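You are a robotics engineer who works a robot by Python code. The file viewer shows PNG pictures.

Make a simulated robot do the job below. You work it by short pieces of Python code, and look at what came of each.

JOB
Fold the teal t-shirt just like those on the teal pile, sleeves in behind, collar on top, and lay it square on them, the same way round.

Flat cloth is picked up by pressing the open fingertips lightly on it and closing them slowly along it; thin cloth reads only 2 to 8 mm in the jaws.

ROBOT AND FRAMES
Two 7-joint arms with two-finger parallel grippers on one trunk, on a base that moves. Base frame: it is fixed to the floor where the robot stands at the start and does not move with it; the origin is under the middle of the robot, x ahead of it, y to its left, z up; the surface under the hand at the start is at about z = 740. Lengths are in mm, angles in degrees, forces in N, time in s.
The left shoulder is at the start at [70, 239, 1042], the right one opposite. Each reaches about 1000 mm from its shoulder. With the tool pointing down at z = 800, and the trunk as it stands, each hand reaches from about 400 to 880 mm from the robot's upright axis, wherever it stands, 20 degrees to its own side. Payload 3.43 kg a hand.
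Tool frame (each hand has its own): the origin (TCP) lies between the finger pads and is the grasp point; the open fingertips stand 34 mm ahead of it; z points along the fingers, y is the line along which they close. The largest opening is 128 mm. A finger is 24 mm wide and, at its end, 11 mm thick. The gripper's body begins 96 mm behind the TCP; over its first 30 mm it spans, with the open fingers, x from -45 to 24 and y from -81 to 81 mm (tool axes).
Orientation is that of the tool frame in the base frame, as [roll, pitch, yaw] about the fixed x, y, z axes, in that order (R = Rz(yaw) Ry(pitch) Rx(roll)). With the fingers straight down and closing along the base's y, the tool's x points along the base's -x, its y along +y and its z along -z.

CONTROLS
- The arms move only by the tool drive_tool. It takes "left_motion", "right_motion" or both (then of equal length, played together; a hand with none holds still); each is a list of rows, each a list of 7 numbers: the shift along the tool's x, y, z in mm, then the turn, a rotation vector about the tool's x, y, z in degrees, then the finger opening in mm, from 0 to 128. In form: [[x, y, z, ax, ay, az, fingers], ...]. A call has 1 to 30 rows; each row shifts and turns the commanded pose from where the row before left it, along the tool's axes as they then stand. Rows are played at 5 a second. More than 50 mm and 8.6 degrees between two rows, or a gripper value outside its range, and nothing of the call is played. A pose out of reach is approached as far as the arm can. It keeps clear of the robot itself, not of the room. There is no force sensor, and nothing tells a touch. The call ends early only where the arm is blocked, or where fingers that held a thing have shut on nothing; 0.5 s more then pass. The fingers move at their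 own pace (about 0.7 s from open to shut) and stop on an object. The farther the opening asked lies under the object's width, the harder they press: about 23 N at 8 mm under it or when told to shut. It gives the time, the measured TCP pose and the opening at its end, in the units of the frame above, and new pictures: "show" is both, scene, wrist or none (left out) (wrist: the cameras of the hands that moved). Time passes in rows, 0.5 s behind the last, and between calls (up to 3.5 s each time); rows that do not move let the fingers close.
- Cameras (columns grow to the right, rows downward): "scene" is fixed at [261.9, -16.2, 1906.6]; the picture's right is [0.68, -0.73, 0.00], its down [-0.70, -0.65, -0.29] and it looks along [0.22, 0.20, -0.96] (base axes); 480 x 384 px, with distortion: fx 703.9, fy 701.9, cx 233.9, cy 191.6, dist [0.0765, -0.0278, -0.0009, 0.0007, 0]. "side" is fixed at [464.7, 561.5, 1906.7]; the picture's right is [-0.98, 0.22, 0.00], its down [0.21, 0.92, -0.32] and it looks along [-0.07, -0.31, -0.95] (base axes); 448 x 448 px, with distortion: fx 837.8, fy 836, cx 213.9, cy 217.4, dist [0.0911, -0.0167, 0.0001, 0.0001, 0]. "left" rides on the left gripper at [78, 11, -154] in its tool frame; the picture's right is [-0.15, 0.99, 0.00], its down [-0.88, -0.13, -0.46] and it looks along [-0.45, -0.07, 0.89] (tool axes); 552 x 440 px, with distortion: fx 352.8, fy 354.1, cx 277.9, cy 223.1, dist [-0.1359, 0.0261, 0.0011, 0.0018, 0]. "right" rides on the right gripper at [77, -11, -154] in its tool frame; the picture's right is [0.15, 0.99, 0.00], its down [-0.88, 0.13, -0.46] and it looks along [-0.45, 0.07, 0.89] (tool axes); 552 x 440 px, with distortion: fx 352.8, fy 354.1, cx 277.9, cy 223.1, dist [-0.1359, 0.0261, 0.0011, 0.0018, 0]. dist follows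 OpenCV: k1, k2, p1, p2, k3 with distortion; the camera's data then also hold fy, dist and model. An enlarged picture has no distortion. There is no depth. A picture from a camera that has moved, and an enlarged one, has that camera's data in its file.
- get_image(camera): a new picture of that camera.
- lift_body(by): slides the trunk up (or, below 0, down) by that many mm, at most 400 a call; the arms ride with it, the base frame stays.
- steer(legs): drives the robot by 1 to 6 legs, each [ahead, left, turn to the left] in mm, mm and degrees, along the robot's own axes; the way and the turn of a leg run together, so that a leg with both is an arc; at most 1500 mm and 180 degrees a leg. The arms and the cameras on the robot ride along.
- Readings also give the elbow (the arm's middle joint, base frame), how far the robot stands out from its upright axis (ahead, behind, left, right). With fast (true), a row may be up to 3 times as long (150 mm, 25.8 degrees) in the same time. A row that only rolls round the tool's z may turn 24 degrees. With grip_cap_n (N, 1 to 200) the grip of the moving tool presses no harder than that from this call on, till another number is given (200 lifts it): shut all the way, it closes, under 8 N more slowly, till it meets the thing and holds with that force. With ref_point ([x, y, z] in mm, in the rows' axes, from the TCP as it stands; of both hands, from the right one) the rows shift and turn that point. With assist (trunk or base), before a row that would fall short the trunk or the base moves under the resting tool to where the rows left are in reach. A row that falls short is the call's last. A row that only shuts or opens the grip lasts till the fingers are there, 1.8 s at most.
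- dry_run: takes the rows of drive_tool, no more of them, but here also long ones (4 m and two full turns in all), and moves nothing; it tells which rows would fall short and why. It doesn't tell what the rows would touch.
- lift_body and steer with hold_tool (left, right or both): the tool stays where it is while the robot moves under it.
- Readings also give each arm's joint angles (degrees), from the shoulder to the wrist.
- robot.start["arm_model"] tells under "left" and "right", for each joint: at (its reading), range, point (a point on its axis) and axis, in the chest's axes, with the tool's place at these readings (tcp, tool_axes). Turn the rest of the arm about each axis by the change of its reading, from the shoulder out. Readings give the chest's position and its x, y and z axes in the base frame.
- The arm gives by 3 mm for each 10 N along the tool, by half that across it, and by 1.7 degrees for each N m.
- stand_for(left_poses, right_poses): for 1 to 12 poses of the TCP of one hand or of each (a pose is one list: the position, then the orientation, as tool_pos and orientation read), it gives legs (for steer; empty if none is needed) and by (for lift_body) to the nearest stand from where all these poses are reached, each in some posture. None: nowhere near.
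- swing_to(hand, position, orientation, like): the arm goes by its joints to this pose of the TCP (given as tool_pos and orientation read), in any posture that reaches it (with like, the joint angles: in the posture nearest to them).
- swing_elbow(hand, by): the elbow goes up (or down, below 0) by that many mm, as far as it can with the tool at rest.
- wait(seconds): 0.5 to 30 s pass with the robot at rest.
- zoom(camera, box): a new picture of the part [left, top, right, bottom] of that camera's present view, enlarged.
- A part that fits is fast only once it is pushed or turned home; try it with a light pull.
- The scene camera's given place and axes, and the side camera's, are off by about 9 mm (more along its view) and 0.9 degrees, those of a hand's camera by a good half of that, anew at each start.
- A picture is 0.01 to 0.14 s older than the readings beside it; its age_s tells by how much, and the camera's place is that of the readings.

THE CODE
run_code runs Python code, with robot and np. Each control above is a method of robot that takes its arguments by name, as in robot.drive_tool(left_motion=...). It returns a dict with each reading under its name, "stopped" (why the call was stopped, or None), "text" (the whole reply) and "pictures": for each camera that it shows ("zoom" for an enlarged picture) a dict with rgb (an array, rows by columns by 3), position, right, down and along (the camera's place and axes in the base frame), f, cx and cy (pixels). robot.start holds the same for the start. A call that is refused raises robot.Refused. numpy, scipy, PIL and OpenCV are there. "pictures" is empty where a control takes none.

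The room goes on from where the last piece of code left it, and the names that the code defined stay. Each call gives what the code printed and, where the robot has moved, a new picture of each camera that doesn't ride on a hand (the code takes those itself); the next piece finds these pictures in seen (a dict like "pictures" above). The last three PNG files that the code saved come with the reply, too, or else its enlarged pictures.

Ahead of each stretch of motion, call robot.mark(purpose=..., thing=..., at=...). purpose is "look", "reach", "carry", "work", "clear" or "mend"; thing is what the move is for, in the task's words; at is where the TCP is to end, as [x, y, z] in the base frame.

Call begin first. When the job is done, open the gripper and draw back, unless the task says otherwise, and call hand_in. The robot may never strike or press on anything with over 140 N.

Request:
begin()

```text
The code runs in /workdir/runs/start0.
time: 0.0
left_tool_pos: [384.2, 422.2, 1066.6]
left_orientation: [-179.9, -0.4, -179.7]
left_opening: 128.0
left_joint angles: [159.6, 70.6, -126.0, 120.1, 123.3, -106.8, 47.7]
left_elbow: [146.0, 635.0, 1192.0]
right_tool_pos: [591.4, 103.1, 1021.9]
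right_orientation: [180.0, 0.0, 179.9]
right_opening: 128.0
right_joint angles: [111.6, 0.5, -87.9, 72.9, -70.0, 98.1, -105.6]
right_elbow: [468.0, -210.0, 1201.0]
trunk travel left (down, up): [-522.0, 418.0]
robot x, y, heading: [0.3, -1.9, 0.4]
stands out: [640.0, 300.0, 720.0, 300.0]
chest position: [3.6, 2.2, 1041.7]
chest axes: [[1.0, 0.0, -0.0035], [0.0, 1.0, -0.0021], [0.0035, 0.0021, 1.0]]
at 0 s; pictures: scene, side
```

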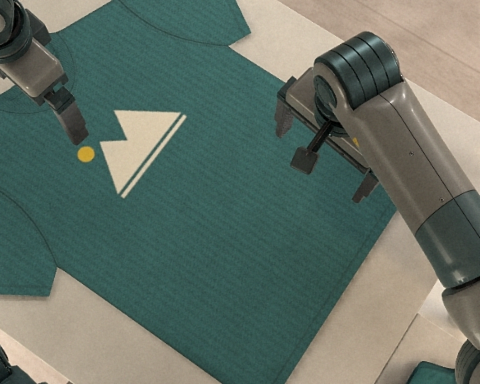

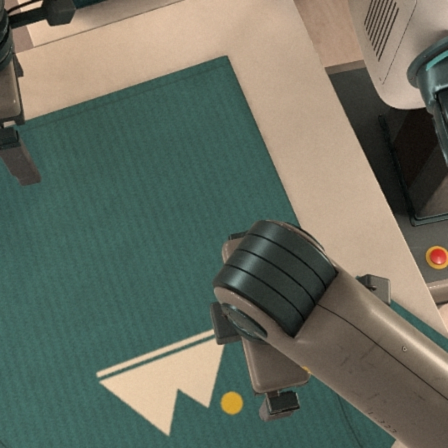

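```python
from PIL import Image
import cv2, json
print(robot.start.keys())
print(robot.start['text'])
def save(p,name,s=1):
    im=Image.fromarray(np.asarray(p['rgb']).astype(np.uint8))
    if s!=1: im=im.resize((int(im.width*s),int(im.height*s)),Image.LANCZOS)
    im.save(name)
P={}
for c in ['left','right','scene','side']:
    r=robot.get_image(camera=c)
    P[c]=r['pictures'][c]
    print(c,{k:v for k,v in P[c].items() if k!='rgb'})
save(P['left'],'l.png',2);save(P['right'],'r.png',2)
print(robot.start['arm_model'])
```

```text
dict_keys(['stopped', 'text', 'time', 'left_tool_pos', 'left_orientation', 'left_opening', 'left_joint angles', 'left_elbow', 'right_tool_pos', 'right_orientation', 'right_opening', 'right_joint angles', 'right_elbow', 'trunk travel left (down, up)', 'robot x, y, heading', 'stands out', 'chest position', 'chest axes', 'pictures', 'arm_model'])
time: 0.0
left_tool_pos: [384.2, 422.2, 1066.6]
left_orientation: [-179.9, -0.4, -179.7]
left_opening: 128.0
left_joint angles: [159.6, 70.6, -126.0, 120.1, 123.3, -106.8, 47.7]
left_elbow: [146.0, 635.0, 1192.0]
right_tool_pos: [591.4, 103.1, 1021.9]
right_orientation: [180.0, 0.0, 179.9]
right_opening: 128.0
right_joint angles: [111.6, 0.5, -87.9, 72.9, -70.0, 98.1, -105.6]
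right_elbow: [468.0, -210.0, 1201.0]
trunk travel left (down, up): [-522.0, 418.0]
robot x, y, heading: [0.3, -1.9, 0.4]
stands out: [640.0, 300.0, 720.0, 300.0]
chest position: [3.6, 2.2, 1041.7]
chest axes: [[1.0, 0.0, -0.0035], [0.0, 1.0, -0.0021], [0.0035, 0.0021, 1.0]]
left {'position': array([ 307.6,  432.1, 1221.9]), 'right': array([ 1.423e-01,  9.898e-01, -7.000e-04]), 'down': array([ 0.8836, -0.1267,  0.4509]), 'along': array([ 0.4462, -0.0648, -0.8926]), 'f': 352.8, 'cx': 277.9, 'cy': 223.1, 'fy': 354.1, 'dist': array([-0.1359,  0.0261,  0.0011,  0.0018,  0.    ]), 'model': 'radial', 'age_s': 0.041}
right {'position': array([ 514.7,   90.6, 1176.4]), 'right': array([-0.1443,  0.9896,  0.001 ]), 'down': array([0.8806, 0.1279, 0.4563]), 'along': array([ 0.4515,  0.0667, -0.8898]), 'f': 352.8, 'cx': 277.9, 'cy': 223.1, 'fy': 354.1, 'dist': array([-0.1359,  0.0261,  0.0011,  0.0018,  0.    ]), 'model': 'radial', 'age_s': 0.025}
scene {'position': array([ 261.9,  -16.2, 1906.6]), 'right': array([ 0.6808, -0.7324,  0.    ]), 'down': array([-0.7   , -0.6506, -0.2945]), 'along': array([ 0.2157,  0.2005, -0.9557]), 'f': 703.9, 'cx': 233.9, 'cy': 191.6, 'fy': 701.9, 'dist': array([ 0.0765, -0.0278, -0.0009,  0.0007,  0.    ]), 'model': 'radial', 'age_s': 0.044}
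side {'position': array([ 464.7,  561.5, 1906.7]), 'right': array([-0.9762,  0.2168,  0.    ]), 'down': array([ 0.2053,  0.9246, -0.321 ]), 'along': array([-0.0696, -0.3133, -0.9471]), 'f': 837.8, 'cx': 213.9, 'cy': 217.4, 'fy': 836.0, 'dist': array([ 0.0911, -0.0167,  0.0001,  0.0001,  0.    ]), 'model': 'radial', 'age_s': 0.067}
{'left': {'at': [159.62, 70.64, -126.02, 120.12, 123.3, -106.76, 47.69], 'range': [[-66.0, 170.0], [-23.0, 147.0], [-147.0, 147.0], [2.0, 144.0], [-164.0, 164.0], [-115.0, 115.0], [-172.0, 172.0]], 'point': [[66.4, 161.1, 0.9], [66.4, 237.2, 1.1], [81.1, 358.4, 41.4], [142.0, 632.3, 152.0], [228.4, 578.5, 200.1], [376.6, 416.9, 265.6], [376.7, 417.0, 210.6]], 'axis': [[0.0, -1.0, -0.0021], [-0.9386, -0.0007, 0.345], [-0.1144, -0.9428, -0.3132], [0.5678, 0.1967, -0.7994], [-0.6477, 0.706, -0.2864], [-0.7363, -0.6766, -0.0026], [-0.0006, -0.0033, 1.0]], 'slides': [False, False, False, False, False, False, False], 'tcp': [376.8, 417.6, 29.6], 'tool_axes': [[-1.0, -0.0048, -0.0006], [-0.0048, 1.0, 0.0033], [0.0006, 0.0033, -1.0]]}, 'right': {'at': [111.61, 0.48, -87.9, 72.95, -69.99, 98.1, -105.6], 'range': [[-66.0, 170.0], [-23.0, 147.0], [-147.0, 147.0], [2.0, 144.0], [-164.0, 164.0], [-115.0, 115.0], [-172.0, 172.0]], 'point': [[66.4, -165.5, 0.2], [66.4, -241.7, 0.1], [185.7, -242.9, 47.8], [463.9, -213.0, 160.5], [521.7, -120.3, 187.5], [582.7, 97.8, 221.0], [583.1, 98.0, 166.1]], 'axis': [[0.0, -1.0, -0.0021], [0.3715, 0.002, -0.9284], [0.9284, -0.0092, 0.3715], [-0.3716, -0.0387, 0.9276], [0.2667, 0.9526, 0.1466], [-0.9627, 0.2704, -0.0055], [0.0069, 0.0041, -1.0]], 'slides': [False, False, False, False, False, False, False], 'tcp': [584.4, 98.7, -14.9], 'tool_axes': [[-1.0, 0.0016, -0.0068], [0.0015, 1.0, 0.0041], [0.0069, 0.0041, -1.0]]}}
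at 0 s; pictures: l.png, r.png
```

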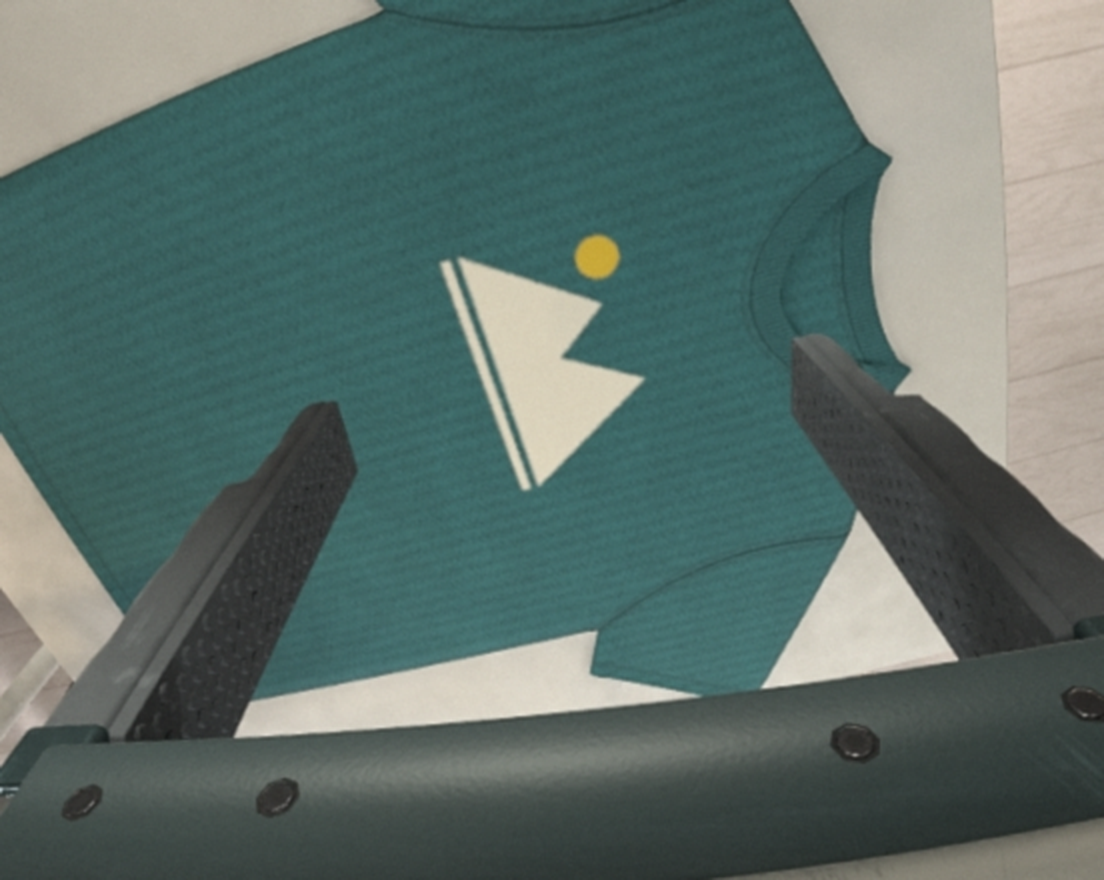

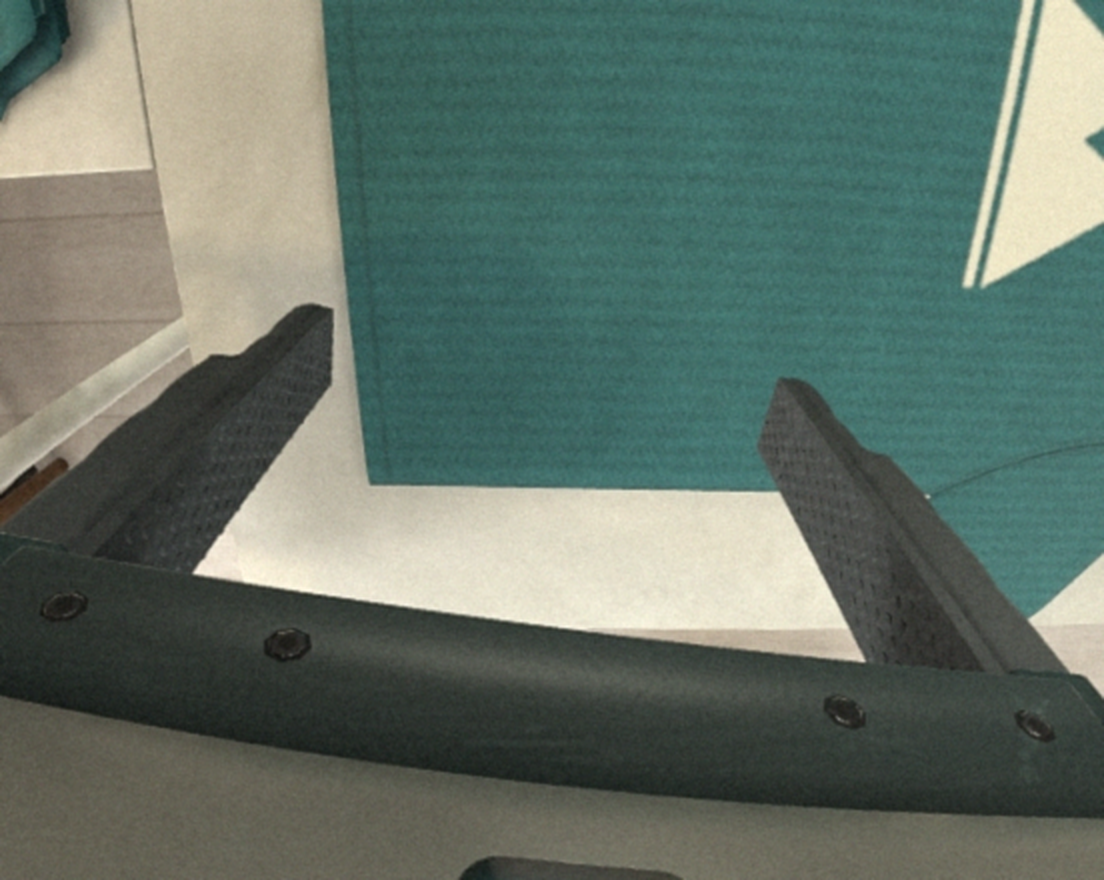

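```python
def proj(p,X):
    X=np.asarray(X,float); d=X-np.asarray(p['position'])
    z=d@np.asarray(p['along']); x=d@np.asarray(p['right'])/z; y=d@np.asarray(p['down'])/z
    k=p.get('dist',None)
    r2=x*x+y*y
    if k is not None and len(k):
        k1,k2,p1,p2,k3=k
        rad=1+k1*r2+k2*r2*r2+k3*r2**3
        xd=x*rad+2*p1*x*y+p2*(r2+2*x*x); yd=y*rad+p1*(r2+2*y*y)+2*p2*x*y
    else: xd,yd=x,y
    u=p['f']*xd+p['cx']; v=p.get('fy',p['f'])*yd+p['cy']
    bad=(z<=0)|(r2>1.6)
    return np.stack([np.where(bad,-1e4,u),np.where(bad,-1e4,v)],-1)
def ray(p,u,v):
    K=np.array([[p['f'],0,p['cx']],[0,p.get('fy',p['f']),p['cy']],[0,0,1]])
    k=p.get('dist',None); k=np.zeros(5) if k is None else np.array(k,float)
    x,y=cv2.undistortPointsIter(np.array([[[u,v]]],float),K,k,None,None,(3,100,1e-9))[0,0]
    d=np.asarray(p['along'])+x*np.asarray(p['right'])+y*np.asarray(p['down'])
    return np.asarray(p['position'],float),d/np.linalg.norm(d)
def unproj(p,u,v,z=740):
    o,d=ray(p,u,v); return o+d*(z-o[2])/d[2]
def tri(obs):
    A=np.zeros((3,3));b=np.zeros(3);R=[]
    for p,u,v in obs:
        o,d=ray(p,u,v);M=np.eye(3)-np.outer(d,d);A+=M;b+=M@o;R.append((o,M))
    X=np.linalg.solve(A,b);return X,[np.linalg.norm(M@(X-o)) for o,M in R]
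def ortho(p,xr=(0,1100),yr=(-500,900),z=740,s=0.8,grid=100,name=None):
    # up = +x, left = +y
    H=int((xr[1]-xr[0])*s);W=int((yr[1]-yr[0])*s)
    xs=xr[1]-(np.arange(H)+.5)/s; ys=yr[1]-(np.arange(W)+.5)/s
    X=np.stack([*np.meshgrid(xs,ys,indexing='ij'),np.full((H,W),z)],-1)
    uv=proj(p,X).astype(np.float32)
    im=cv2.remap(np.asarray(p['rgb']).astype(np.uint8),uv[...,0],uv[...,1],cv2.INTER_CUBIC)
    if grid:
        ov=im.copy()
        for x in range(int(np.ceil(xr[0]/grid))*grid,int(xr[1])+1,grid):
            r=int((xr[1]-x)*s);cv2.line(ov,(0,r),(W,r),(255,255,0),1)
        for y in range(int(np.ceil(yr[0]/grid))*grid,int(yr[1])+1,grid):
            c=int((yr[1]-y)*s);cv2.line(ov,(c,0),(c,H),(255,255,0),1)
        im=cv2.addWeighted(ov,.3,im,.7,0)
        for x in range(int(np.ceil(xr[0]/grid))*grid,int(xr[1])+1,grid):
            r=int((xr[1]-x)*s);cv2.putText(im,str(x),(2,r-2),0,.4,(255,60,60),1)
        for y in range(int(np.ceil(yr[0]/grid))*grid,int(yr[1])+1,grid):
            c=int((yr[1]-y)*s);cv2.putText(im,str(y),(c+2,12),0,.4,(255,60,60),1)
    if name: Image.fromarray(im).save(name)
    return im
a=[ortho(P[c],(-100,1100),(-500,900),s=.6) for c in ['scene','side','left','right']]
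Image.fromarray(np.vstack([np.hstack(a[:2]),np.hstack(a[2:])])).save('o.png')
save(P['scene'],'s.png',2.5);save(P['side'],'d.png',2.5)
```

```text
at 0 s; pictures: o.png, s.png, d.png
```

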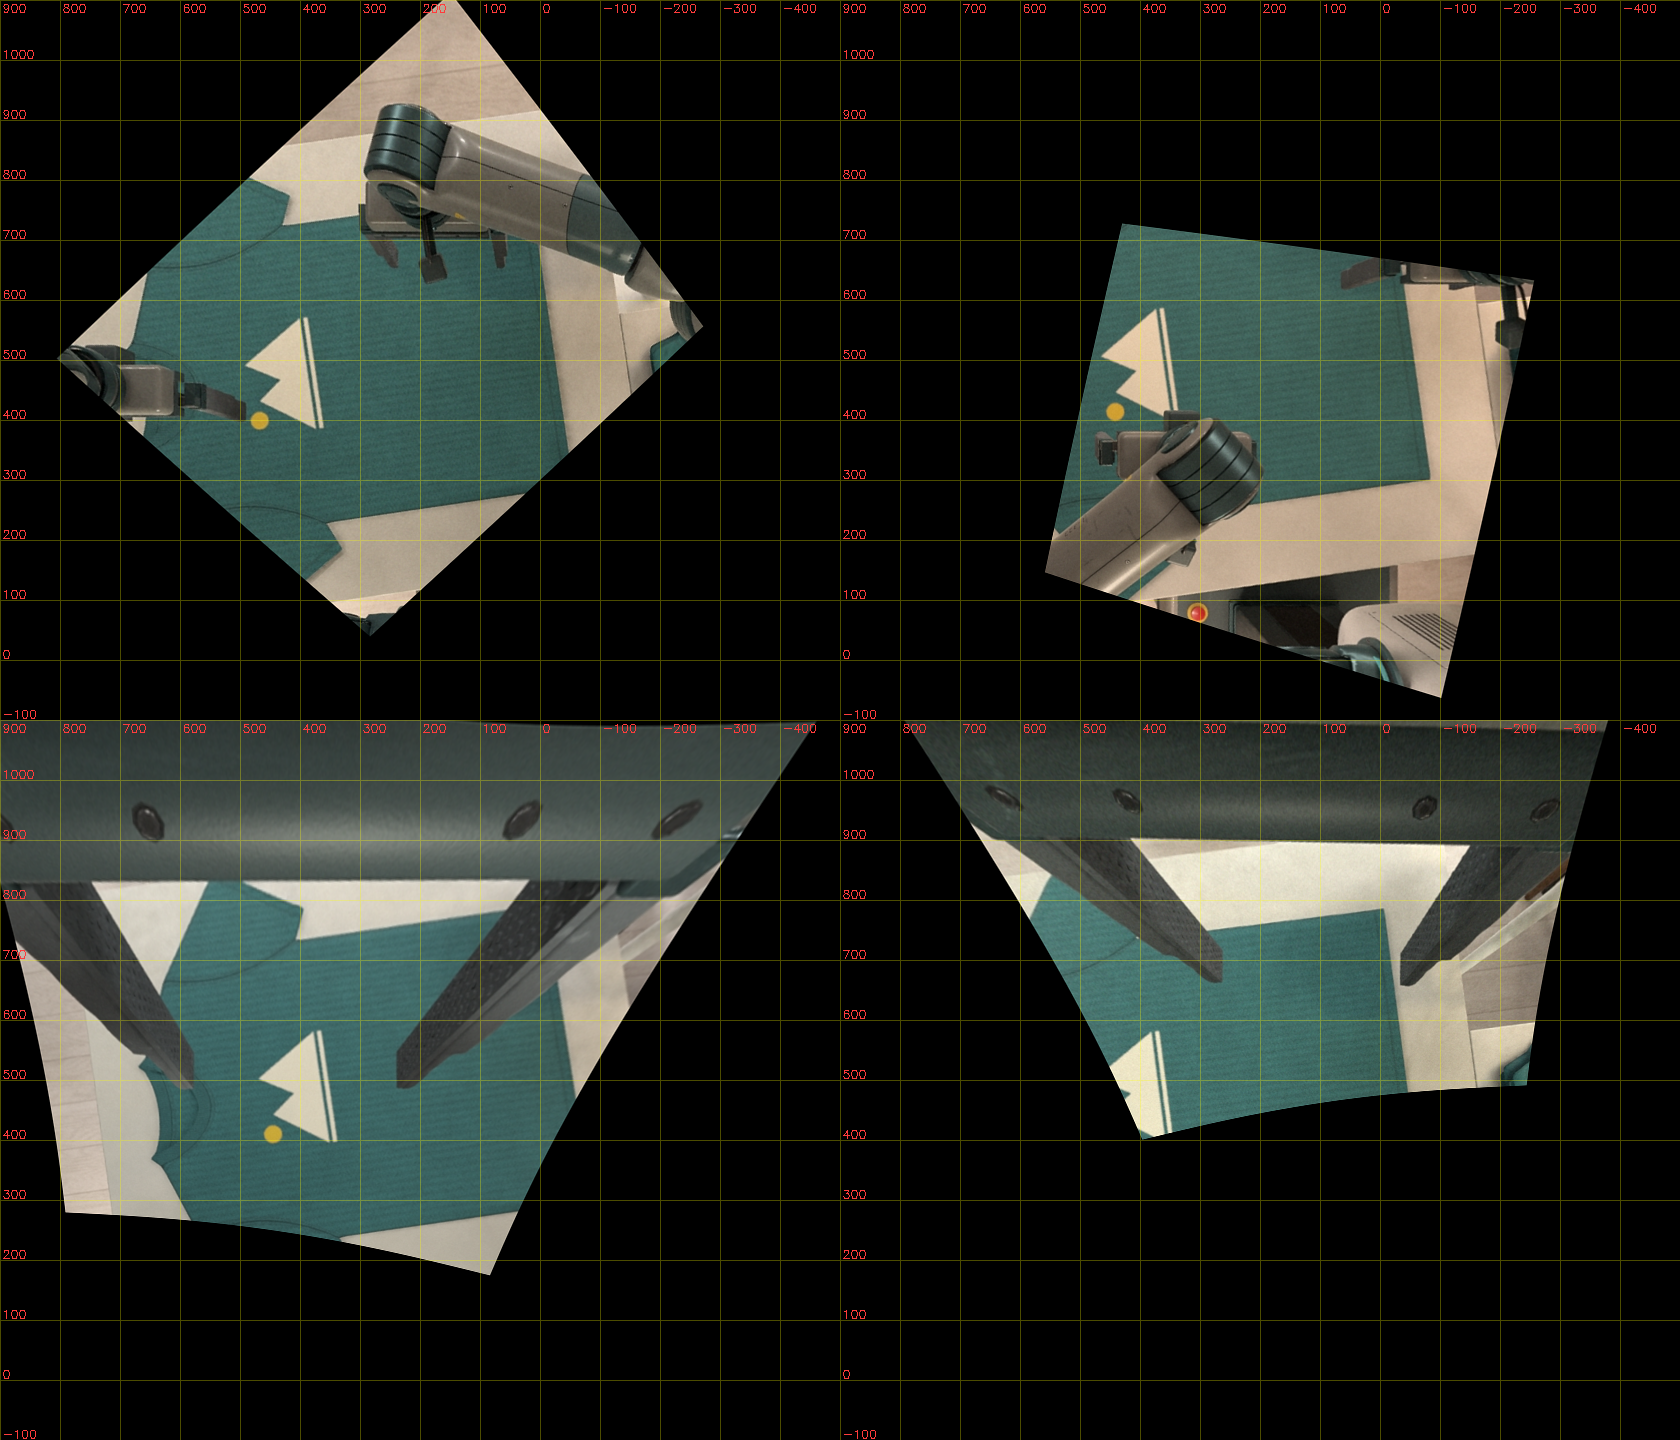

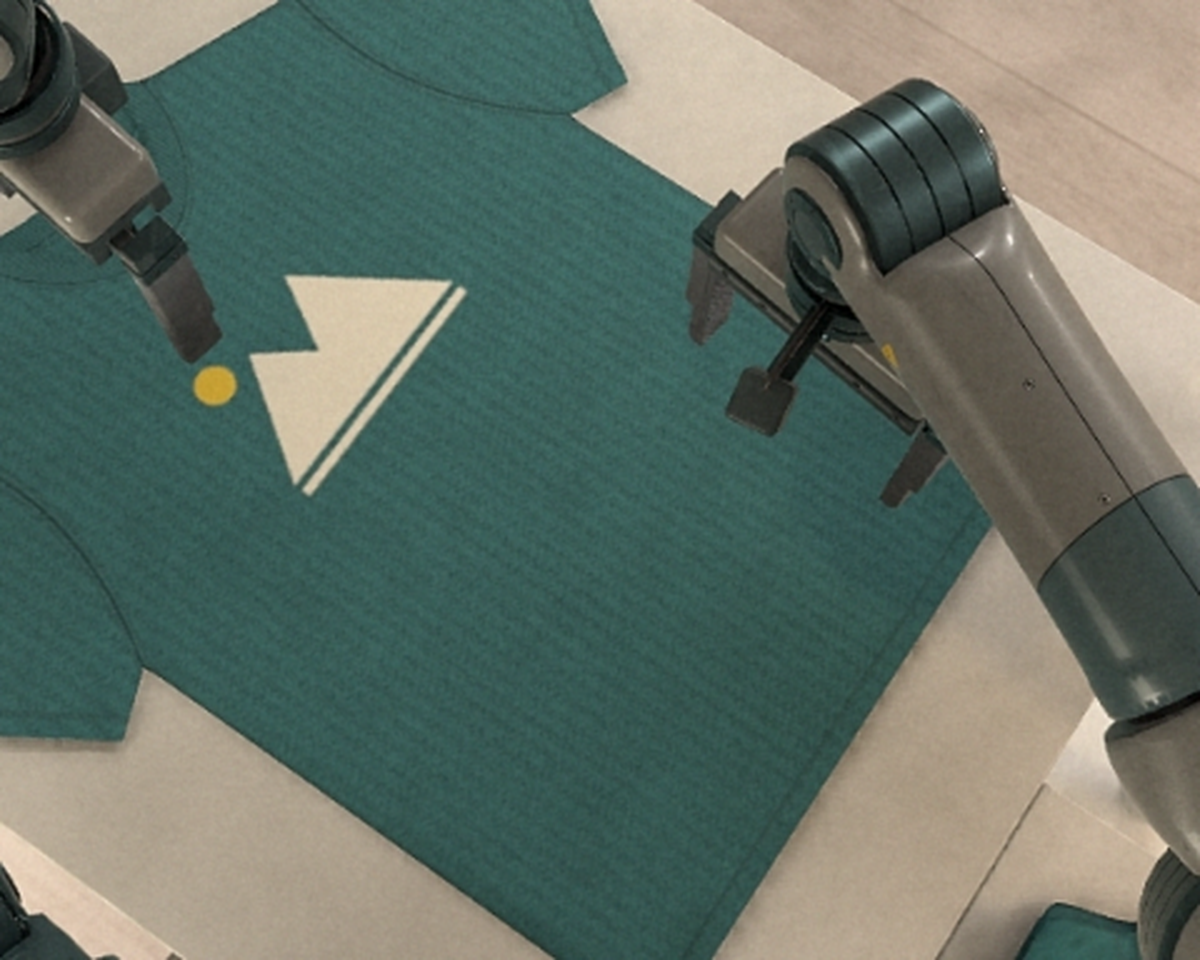

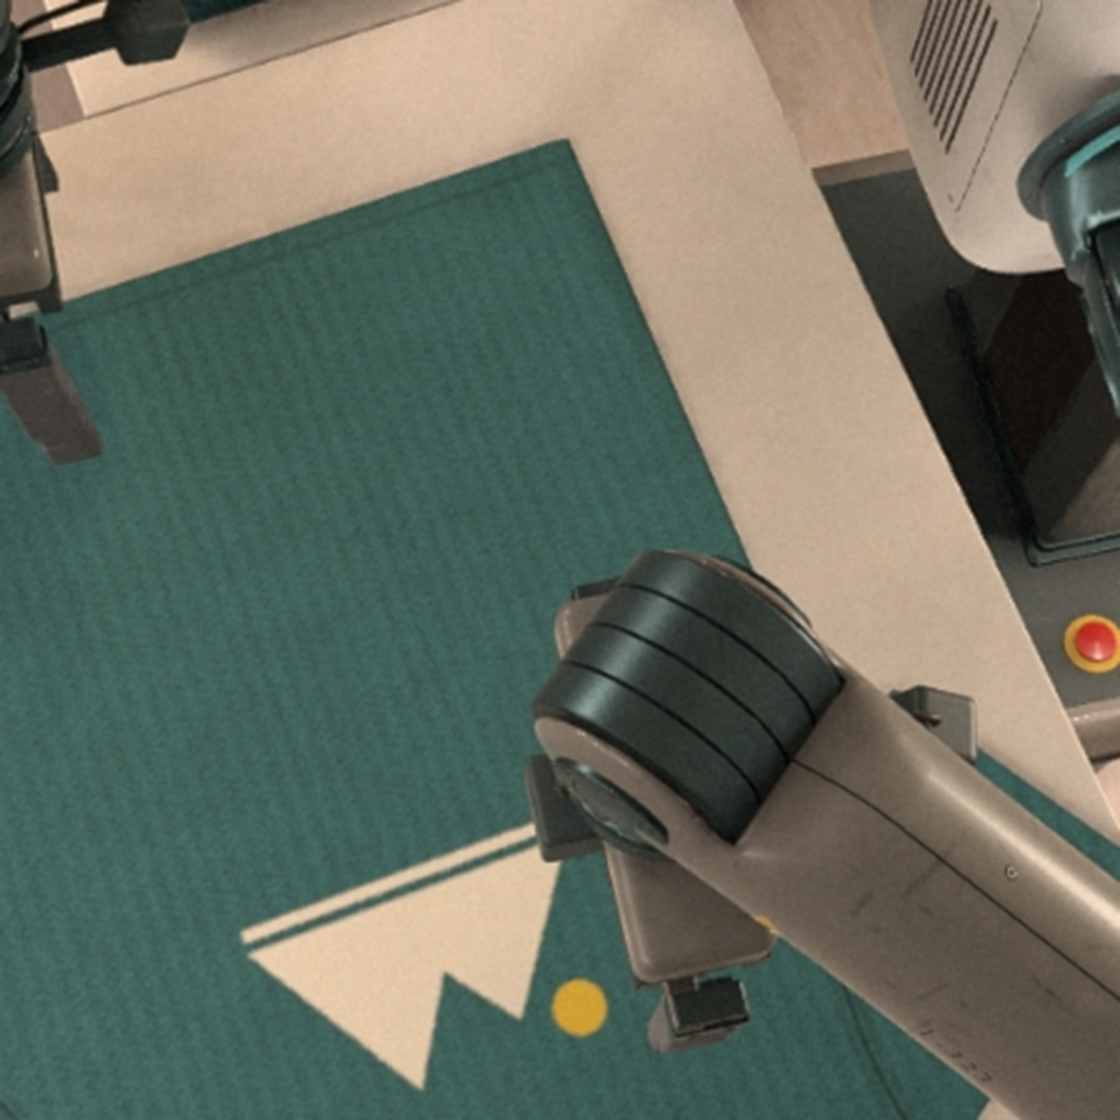

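```python
from scipy.spatial.transform import Rotation as Rot, Slerp
def RR(o): return Rot.from_euler('xyz',o,degrees=True)
def down(yaw=0,tilt=None):
    # fingers down; yaw about base z from the start orientation; tilt = extra rotation vector in base frame (deg)
    R=Rot.from_euler('z',yaw,degrees=True)*RR([180,0,180])
    if tilt is not None: R=Rot.from_rotvec(tilt,degrees=True)*R
    return R
S={'last':robot.start}
CMD={h:[np.array(robot.start[h+'_tool_pos'],float),RR(robot.start[h+'_orientation']),128.0] for h in ['left','right']}
def sync(h=None):
    for k in ([h] if h else ['left','right']):
        CMD[k][0]=np.array(S['last'][k+'_tool_pos'],float);CMD[k][1]=RR(S['last'][k+'_orientation'])
def rows_of(h,poses,start=None):
    p,R,g=start if start is not None else CMD[h];out=[]
    for q,Q,gg in poses:
        d=R.inv().apply(np.asarray(q,float)-p);w=(R.inv()*Q).as_rotvec(degrees=True)
        out.append([*map(float,d),*map(float,w),float(gg)]);p,R=np.asarray(q,float),Q
    return out
def ease(n):
    t=np.arange(1,n+1)/n; return 0.5*(t*t*(3-2*t))+0.5*t
def line(a,b,n,e=True):
    ts=ease(n) if e else np.arange(1,n+1)/n
    sl=Slerp([0,1],Rot.concatenate([a[1],b[1]]))
    return [(np.asarray(a[0],float)*(1-t)+np.asarray(b[0],float)*t,sl(min(t,1.)),a[2]*(1-t)+b[2]*t) for t in ts]
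def show(r):
    for k in ['time','stopped','left_tool_pos','left_orientation','left_opening','right_tool_pos','right_orientation','right_opening']:
        print(k,r.get(k),end='; ')
    print()
def go(L=None,Rr=None,**kw):
    n=len(L) if L is not None else len(Rr)
    for i in range(0,n,30):
        a={}
        if L is not None: a['left_motion']=rows_of('left',L[i:i+30])
        if Rr is not None: a['right_motion']=rows_of('right',Rr[i:i+30])
        r=robot.drive_tool(**a,**kw);S['last']=r
        if L is not None: CMD['left']=list(L[i:i+30][-1])
        if Rr is not None: CMD['right']=list(Rr[i:i+30][-1])
        show(r)
        if r['stopped']:
            print(r['text']);sync();break
    return r
def dry(L=None,Rr=None):
    a={}
    if L is not None: a['left_motion']=rows_of('left',L)
    if Rr is not None: a['right_motion']=rows_of('right',Rr)
    r=robot.dry_run(**a);print(r['text']);return r
tg=(np.array([400,-330,1090.]),down(8),128)
path=line(CMD['right'],tg,13)
dry(Rr=path)
```

```text
every row is in reach
at 0 s; pictures: scene, side
```

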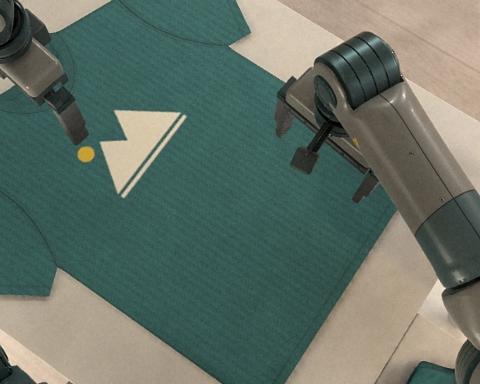

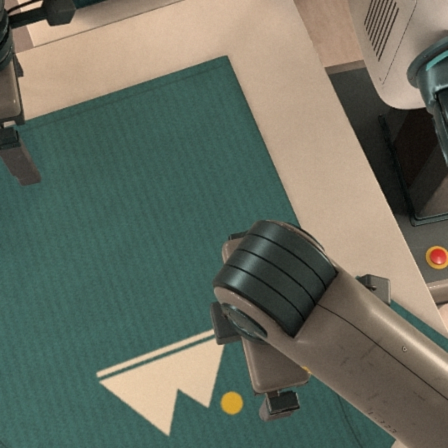

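```python
Z0={}
def zoom(c,box,name=None):
    r=robot.zoom(camera=c,box=list(box));p=r['pictures']['zoom']
    if name: save(p,name)
    return p
Z0['collar']=zoom('left',[350,50,490,220],'a.png')
Z0['pile']=zoom('right',[0,0,120,110],'b.png')
Z0['hem']=zoom('side',[170,30,270,110],'c.png')
print({k:v for k,v in Z0['collar'].items() if k!='rgb'},Z0['collar']['rgb'].shape)
```

```text
{'position': array([ 307.6,  432.1, 1221.9]), 'right': array([ 1.423e-01,  9.898e-01, -7.000e-04]), 'down': array([ 0.8836, -0.1267,  0.4509]), 'along': array([ 0.4462, -0.0648, -0.8926]), 'f': 844.0, 'cx': -86.6, 'cy': 450.3, 'age_s': 0.041} (443, 552, 3)
at 0 s; pictures: a.png, b.png, c.png
```

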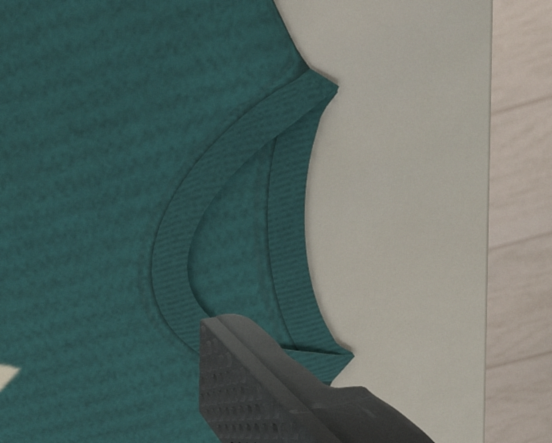

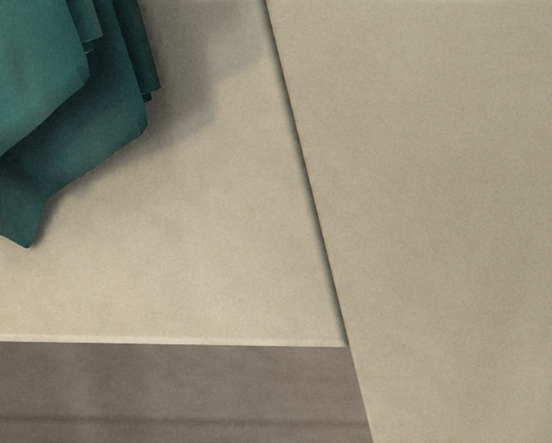

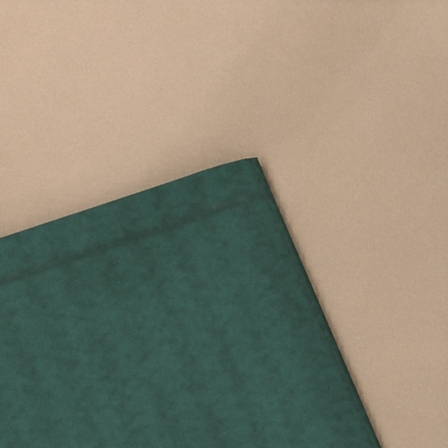

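```python
robot.mark(purpose='look',thing='teal pile',at=[400,-330,1090])
r=go(Rr=path,show='wrist')
Q1=r['pictures']['right']
save(Q1,'r.png',2)
ortho(Q1,(0,900),(-900,100),z=760,s=1,name='o.png');
```

```text
time 2.7; stopped stopped in row 11 (right hand): the arm was blocked; the commanded pose is now the measured one; left_tool_pos [384.4, 423.3, 1065.7]; left_orientation [-179.8, -0.5, -179.7]; left_opening 128.0; right_tool_pos [450.2, -214.7, 1071.7]; right_orientation [180.0, 0.5, -174.1]; right_opening 128.0; 
time: 2.7
left_tool_pos: [384.4, 423.3, 1065.7]
left_orientation: [-179.8, -0.5, -179.7]
left_opening: 128.0
left_joint angles: [159.5, 70.7, -126.1, 120.0, 123.2, -106.8, 47.5]
left_elbow: [146.0, 635.0, 1191.0]
right_tool_pos: [450.2, -214.7, 1071.7]
right_orientation: [180.0, 0.5, -174.1]
right_opening: 128.0
right_joint angles: [120.9, 46.0, -83.9, 117.4, -57.7, 103.7, -109.4]
right_elbow: [343.0, -525.0, 1210.0]
right joints allow a turn about the tool's z of: [310.0, -70.0]
trunk travel left (down, up): [-522.0, 418.0]
robot x, y, heading: [0.3, -1.8, 0.4]
stands out: [500.0, 300.0, 720.0, 600.0]
chest position: [3.3, 2.5, 1041.5]
chest axes: [[1.0, 0.0001, -0.0031], [-0.0001, 1.0, -0.0024], [0.0031, 0.0024, 1.0]]
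stopped in row 11 (right hand): the arm was blocked; the commanded pose is now the measured one
at 3 s; pictures: scene, side, r.png, o.png
```

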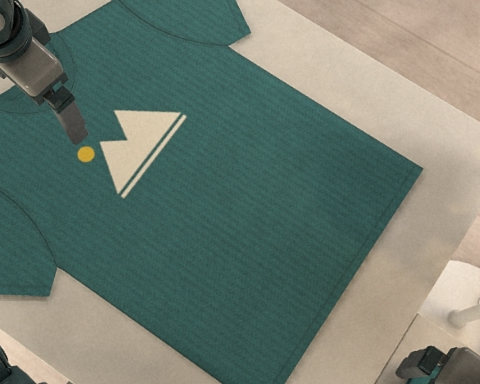

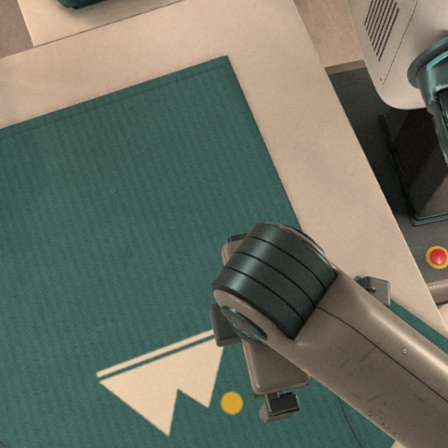

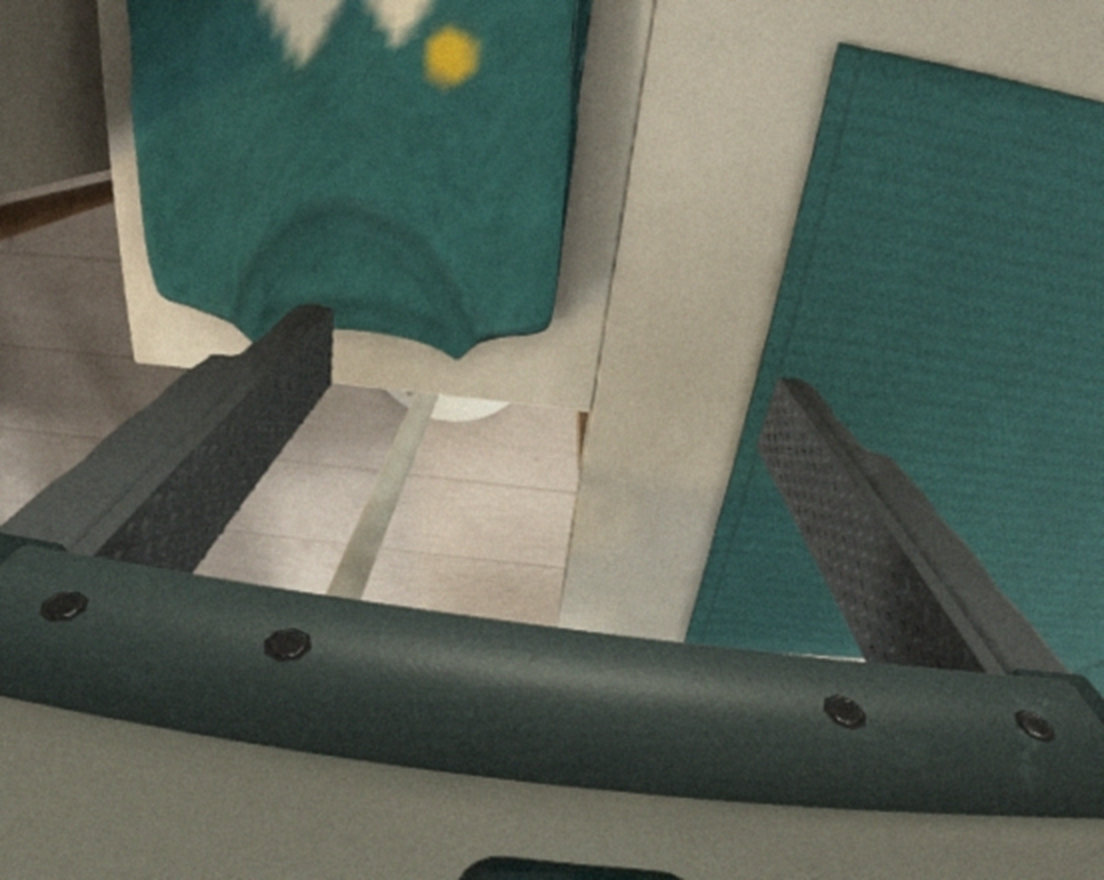

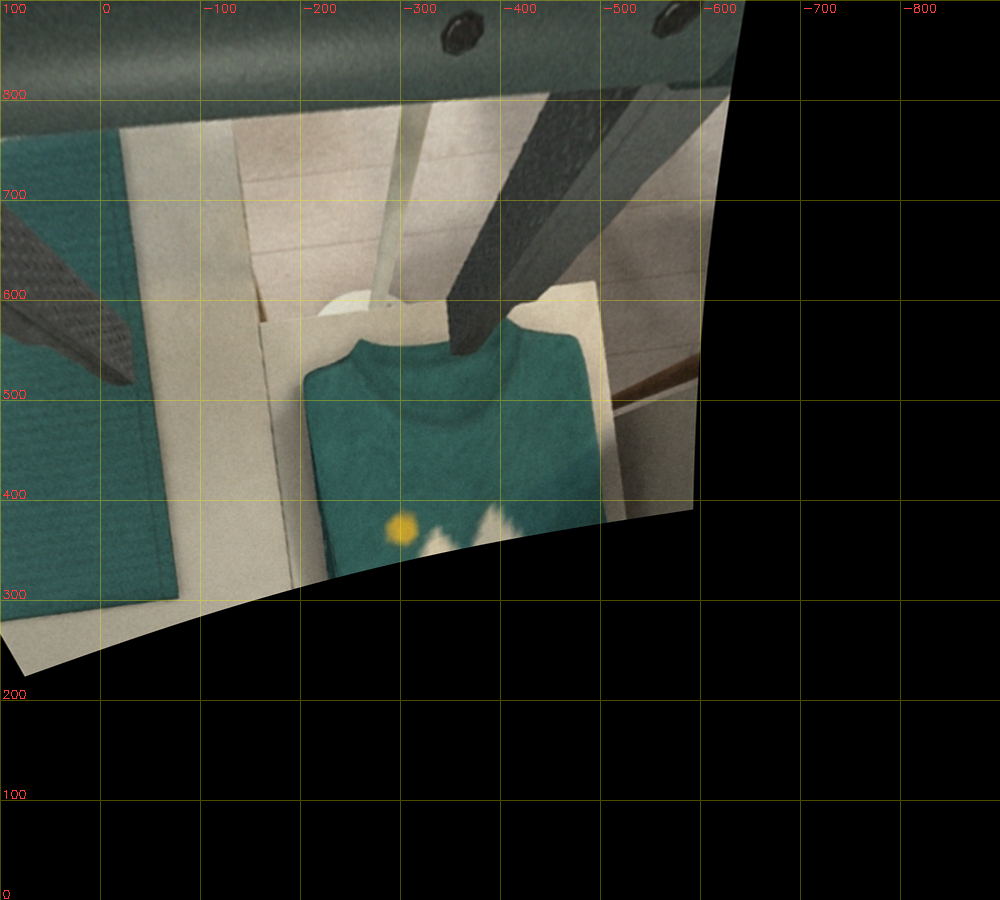

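```python
Z1={}
Z1['a']=zoom('right',[0,0,200,200],'a.png')
Z1['b']=zoom('right',[130,0,380,220],'b.png')
Z1['c']=zoom('scene',[360,230,480,384],'c.png')
print({k:v for k,v in Q1.items() if k!='rgb'})
```

```text
{'position': array([ 373.7, -235.4, 1225.4]), 'right': array([-2.471e-01,  9.690e-01, -9.000e-04]), 'down': array([0.8579, 0.2191, 0.4647]), 'along': array([ 0.4505,  0.1141, -0.8854]), 'f': 352.8, 'cx': 277.9, 'cy': 223.1, 'fy': 354.1, 'dist': array([-0.1359,  0.0261,  0.0011,  0.0018,  0.    ]), 'model': 'radial', 'age_s': 0.04}
at 3 s; pictures: a.png, b.png, c.png
```

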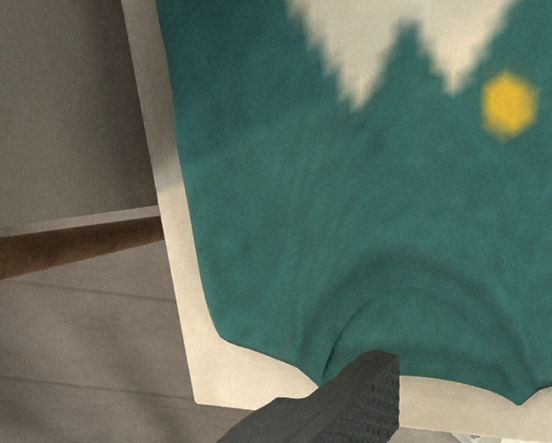

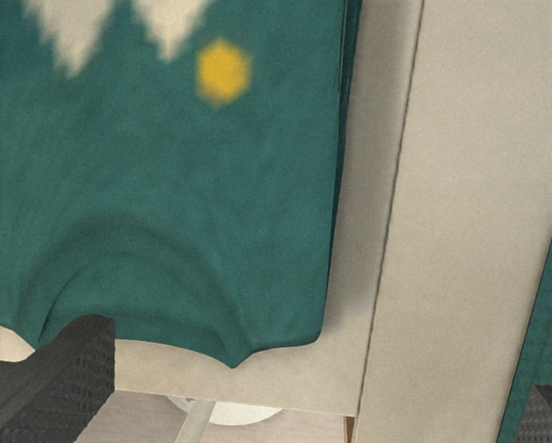

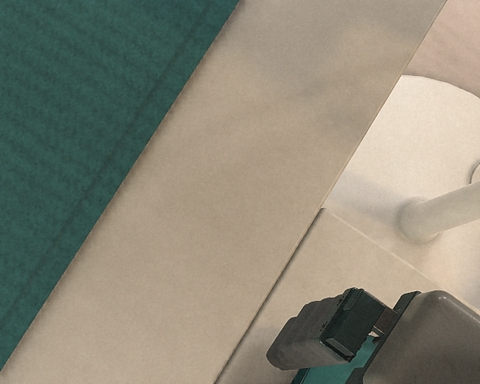

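```python
AM=robot.start['arm_model']
def chest(r=None):
    r=r or S['last'];return np.array(r['chest position'],float),np.array(r['chest axes'],float).T
def fk(h,q,ch=None):
    m=AM[h];R=np.eye(3);t=np.zeros(3);pts=[]
    for i in range(7):
        a=np.array(m['axis'][i]);a=a/np.linalg.norm(a);p=np.array(m['point'][i])
        pts.append(R@p+t)
        Ri=Rot.from_rotvec(a*np.radians(q[i]-m['at'][i])).as_matrix()
        t=R@(p-Ri@p)+t;R=R@Ri
    c,C=ch or chest()
    T=np.array(m['tool_axes']).T
    return C@(R@np.array(m['tcp'])+t)+c,C@R@T,np.array([C@p+c for p in pts])
l=S['last']
for h in ['left','right']:
    p,R,pts=fk(h,l[h+'_joint angles']);print(h,p.round(1),l[h+'_tool_pos'],Rot.from_matrix(R).as_euler('xyz',degrees=True).round(1),pts.round(0))
def ikstep(h,q,p,R,ch=None,it=30):
    q=np.array(q,float);rg=np.array(AM[h]['range'])
    for _ in range(it):
        p0,R0,_p=fk(h,q,ch)
        e=np.r_[(p-p0)/300,Rot.from_matrix(R.as_matrix()@R0.T).as_rotvec()]
        if np.linalg.norm(e)<1e-4:break
        J=np.zeros((6,7))
        for i in range(7):
            d=q.copy();d[i]+=0.05;p1,R1,_p=fk(h,d,ch)
            J[:,i]=np.r_[(p1-p0)/300,Rot.from_matrix(R1@R0.T).as_rotvec()]/np.radians(0.05)
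        dq=J.T@np.linalg.solve(J@J.T+1e-4*np.eye(6),e);dq*=min(1,0.3/np.abs(dq).max())
        q=q+np.degrees(dq)
    return q
def simpath(h,poses,q=None,ch=None,pr=True):
    q=np.array(S['last'][h+'_joint angles'] if q is None else q,float);out=[]
    for p,R,g in poses:
        q=ikstep(h,q,np.asarray(p,float),R,ch);out.append((q,fk(h,q,ch)[2][3]))
    if pr: print(h,out[-1][0].round(0),'elbow',out[-1][1].round(0))
    return out
o=simpath('right',path,q=robot.start['right_joint angles'],ch=chest(robot.start))
for i in [8,9,10]: print(path[i][0].round(),o[i][0].round(),o[i][1].round())
for yaw in [98,-82]:
    simpath('right',line(CMD['right'],(np.array([410,-40,780.]),down(yaw),40),15))
    simpath('left',line(CMD['left'],(np.array([320,590,780.]),down(yaw),40),15))
d=robot.dry_run(right_motion=rows_of('right',line(CMD['right'],(np.array([410,-40,780.]),down(98),40),15)));print(d.keys(),d['text'])
d=dry(Rr=line(CMD['right'],(np.array([410,-40,780.]),down(-82),40),15))
d=dry(L=line(CMD['left'],(np.array([320,590,780.]),down(-82),40),15))
d=dry(L=line(CMD['left'],(np.array([320,590,780.]),down(98),40),15))
```

```text
left [ 380.7  421.1 1068.1] [384.4, 423.3, 1065.7] [ 180.    -0.3 -179.7] [[  70.  164. 1042.]
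 [  70.  240. 1042.]
 [  85.  361. 1082.]
 [ 146.  635. 1191.]
 [ 233.  582. 1239.]
 [ 382.  421. 1304.]
 [ 382.  421. 1249.]]
right [ 446.8 -216.5 1073. ] [450.2, -214.7, 1071.7] [ 179.9    0.7 -174. ] [[  70. -163. 1042.]
 [  70. -239. 1042.]
 [ 146. -332. 1088.]
 [ 343. -525. 1210.]
 [ 393. -434. 1253.]
 [ 444. -217. 1309.]
 [ 444. -217. 1254.]]
right [ 120.   61.  -77.  120.  -54.  115. -119.] elbow [ 270. -599. 1167.]
[ 451. -214. 1072.] [ 117.   45.  -80.  116.  -58.  106. -108.] [ 356. -520. 1197.]
[ 435. -251. 1078.] [ 118.   50.  -79.  118.  -57.  109. -111.] [ 331. -548. 1190.]
[ 421. -283. 1083.] [ 119.   55.  -78.  120.  -56.  111. -114.] [ 306. -570. 1181.]
right [  89.   22.  -93.  129.  -93.   88. -171.] elbow [ 479. -371. 1032.]
left [ 152.  116. -134.  123.   78. -114.  112.] elbow [ 12. 635. 884.]
right [ 103.   19. -109.  129.  -89.   71.   10.] elbow [ 475. -352. 1128.]
left [ 147.  114. -132.  123.   79. -111.  -67.] elbow [  5. 641. 903.]
dict_keys(['stopped', 'text', 'every row is in reach', 'pictures']) every row is in reach
every row is in reach
every row is in reach
every row is in reach
at 3 s; pictures: scene, side
```

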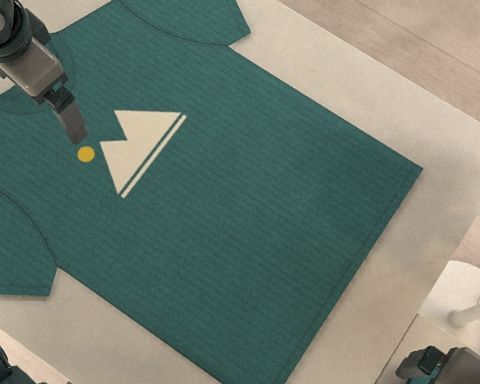

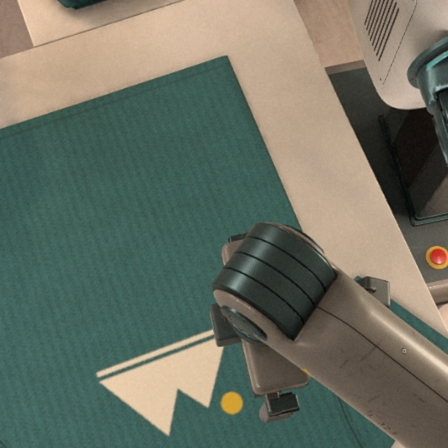

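```python
tg=(np.array([410,-110,1060.]),down(-92,[-18,0,0]),128)
print(tg[1].apply([0,0,1]))
path=line(CMD['right'],tg,15)
o=simpath('right',path)
print([tuple(x[1].round()) for x in o][::2]); print(np.abs(np.array(rows_of('right',path))).max(0))
d=dry(Rr=path)
```

```text
[ 1.11022302e-16 -3.09016994e-01 -9.51056516e-01]
right [ 139.   21. -106.  117.  -49.   94.   -5.] elbow [ 348. -364. 1345.]
[(np.float64(346.0), np.float64(-519.0), np.float64(1215.0)), (np.float64(348.0), np.float64(-507.0), np.float64(1230.0)), (np.float64(350.0), np.float64(-489.0), np.float64(1250.0)), (np.float64(352.0), np.float64(-465.0), np.float64(1274.0)), (np.float64(353.0), np.float64(-436.0), np.float64(1298.0)), (np.float64(352.0), np.float64(-406.0), np.float64(1319.0)), (np.float64(350.0), np.float64(-381.0), np.float64(1335.0)), (np.float64(348.0), np.float64(-364.0), np.float64(1345.0))]
[  8.66293173   6.80478034   1.17147473   1.27456188   1.12703193
   8.06972864 128.        ]
every row is in reach
at 3 s; pictures: scene, side
```

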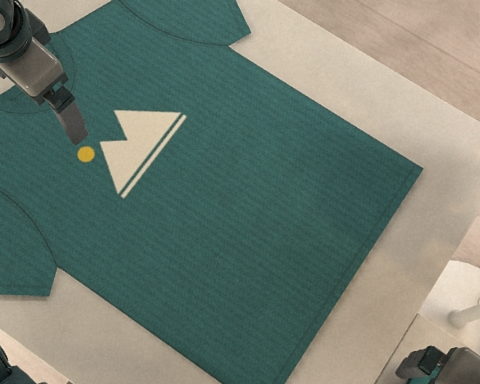

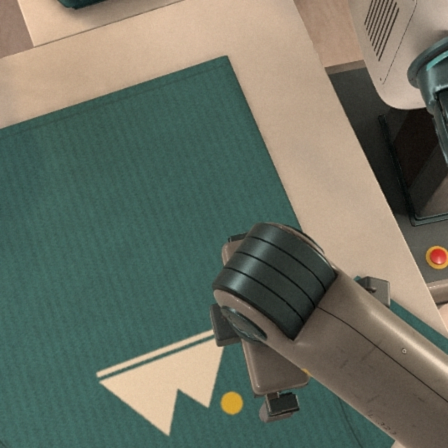

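```python
tg=(np.array([410,-100,1020.]),down(-88,[-14,0,0]),128)
path=line(CMD['right'],tg,15)
o=simpath('right',path)
robot.mark(purpose='look',thing='teal pile',at=[410,-100,1020])
r=go(Rr=path,show='wrist');print(r['right_elbow'],r['right_joint angles'])
Q2=r['pictures']['right']
save(Q2,'r.png',2)
ortho(Q2,(0,900),(-900,100),z=780,s=1,name='o.png');
```

```text
right [ 134.   22. -105.  120.  -53.   88.   -5.] elbow [ 369. -371. 1321.]
time 6.3; stopped None; left_tool_pos [384.2, 422.0, 1066.2]; left_orientation [-179.9, -0.4, -179.7]; left_opening 128.0; right_tool_pos [410.3, -101.6, 1020.1]; right_orientation [-179.4, 14.0, 92.0]; right_opening 128.0; 
[367.0, -374.0, 1321.0] [134.4, 22.5, -104.9, 120.9, -52.6, 88.5, -4.3]
at 6 s; pictures: scene, side, r.png, o.png
```

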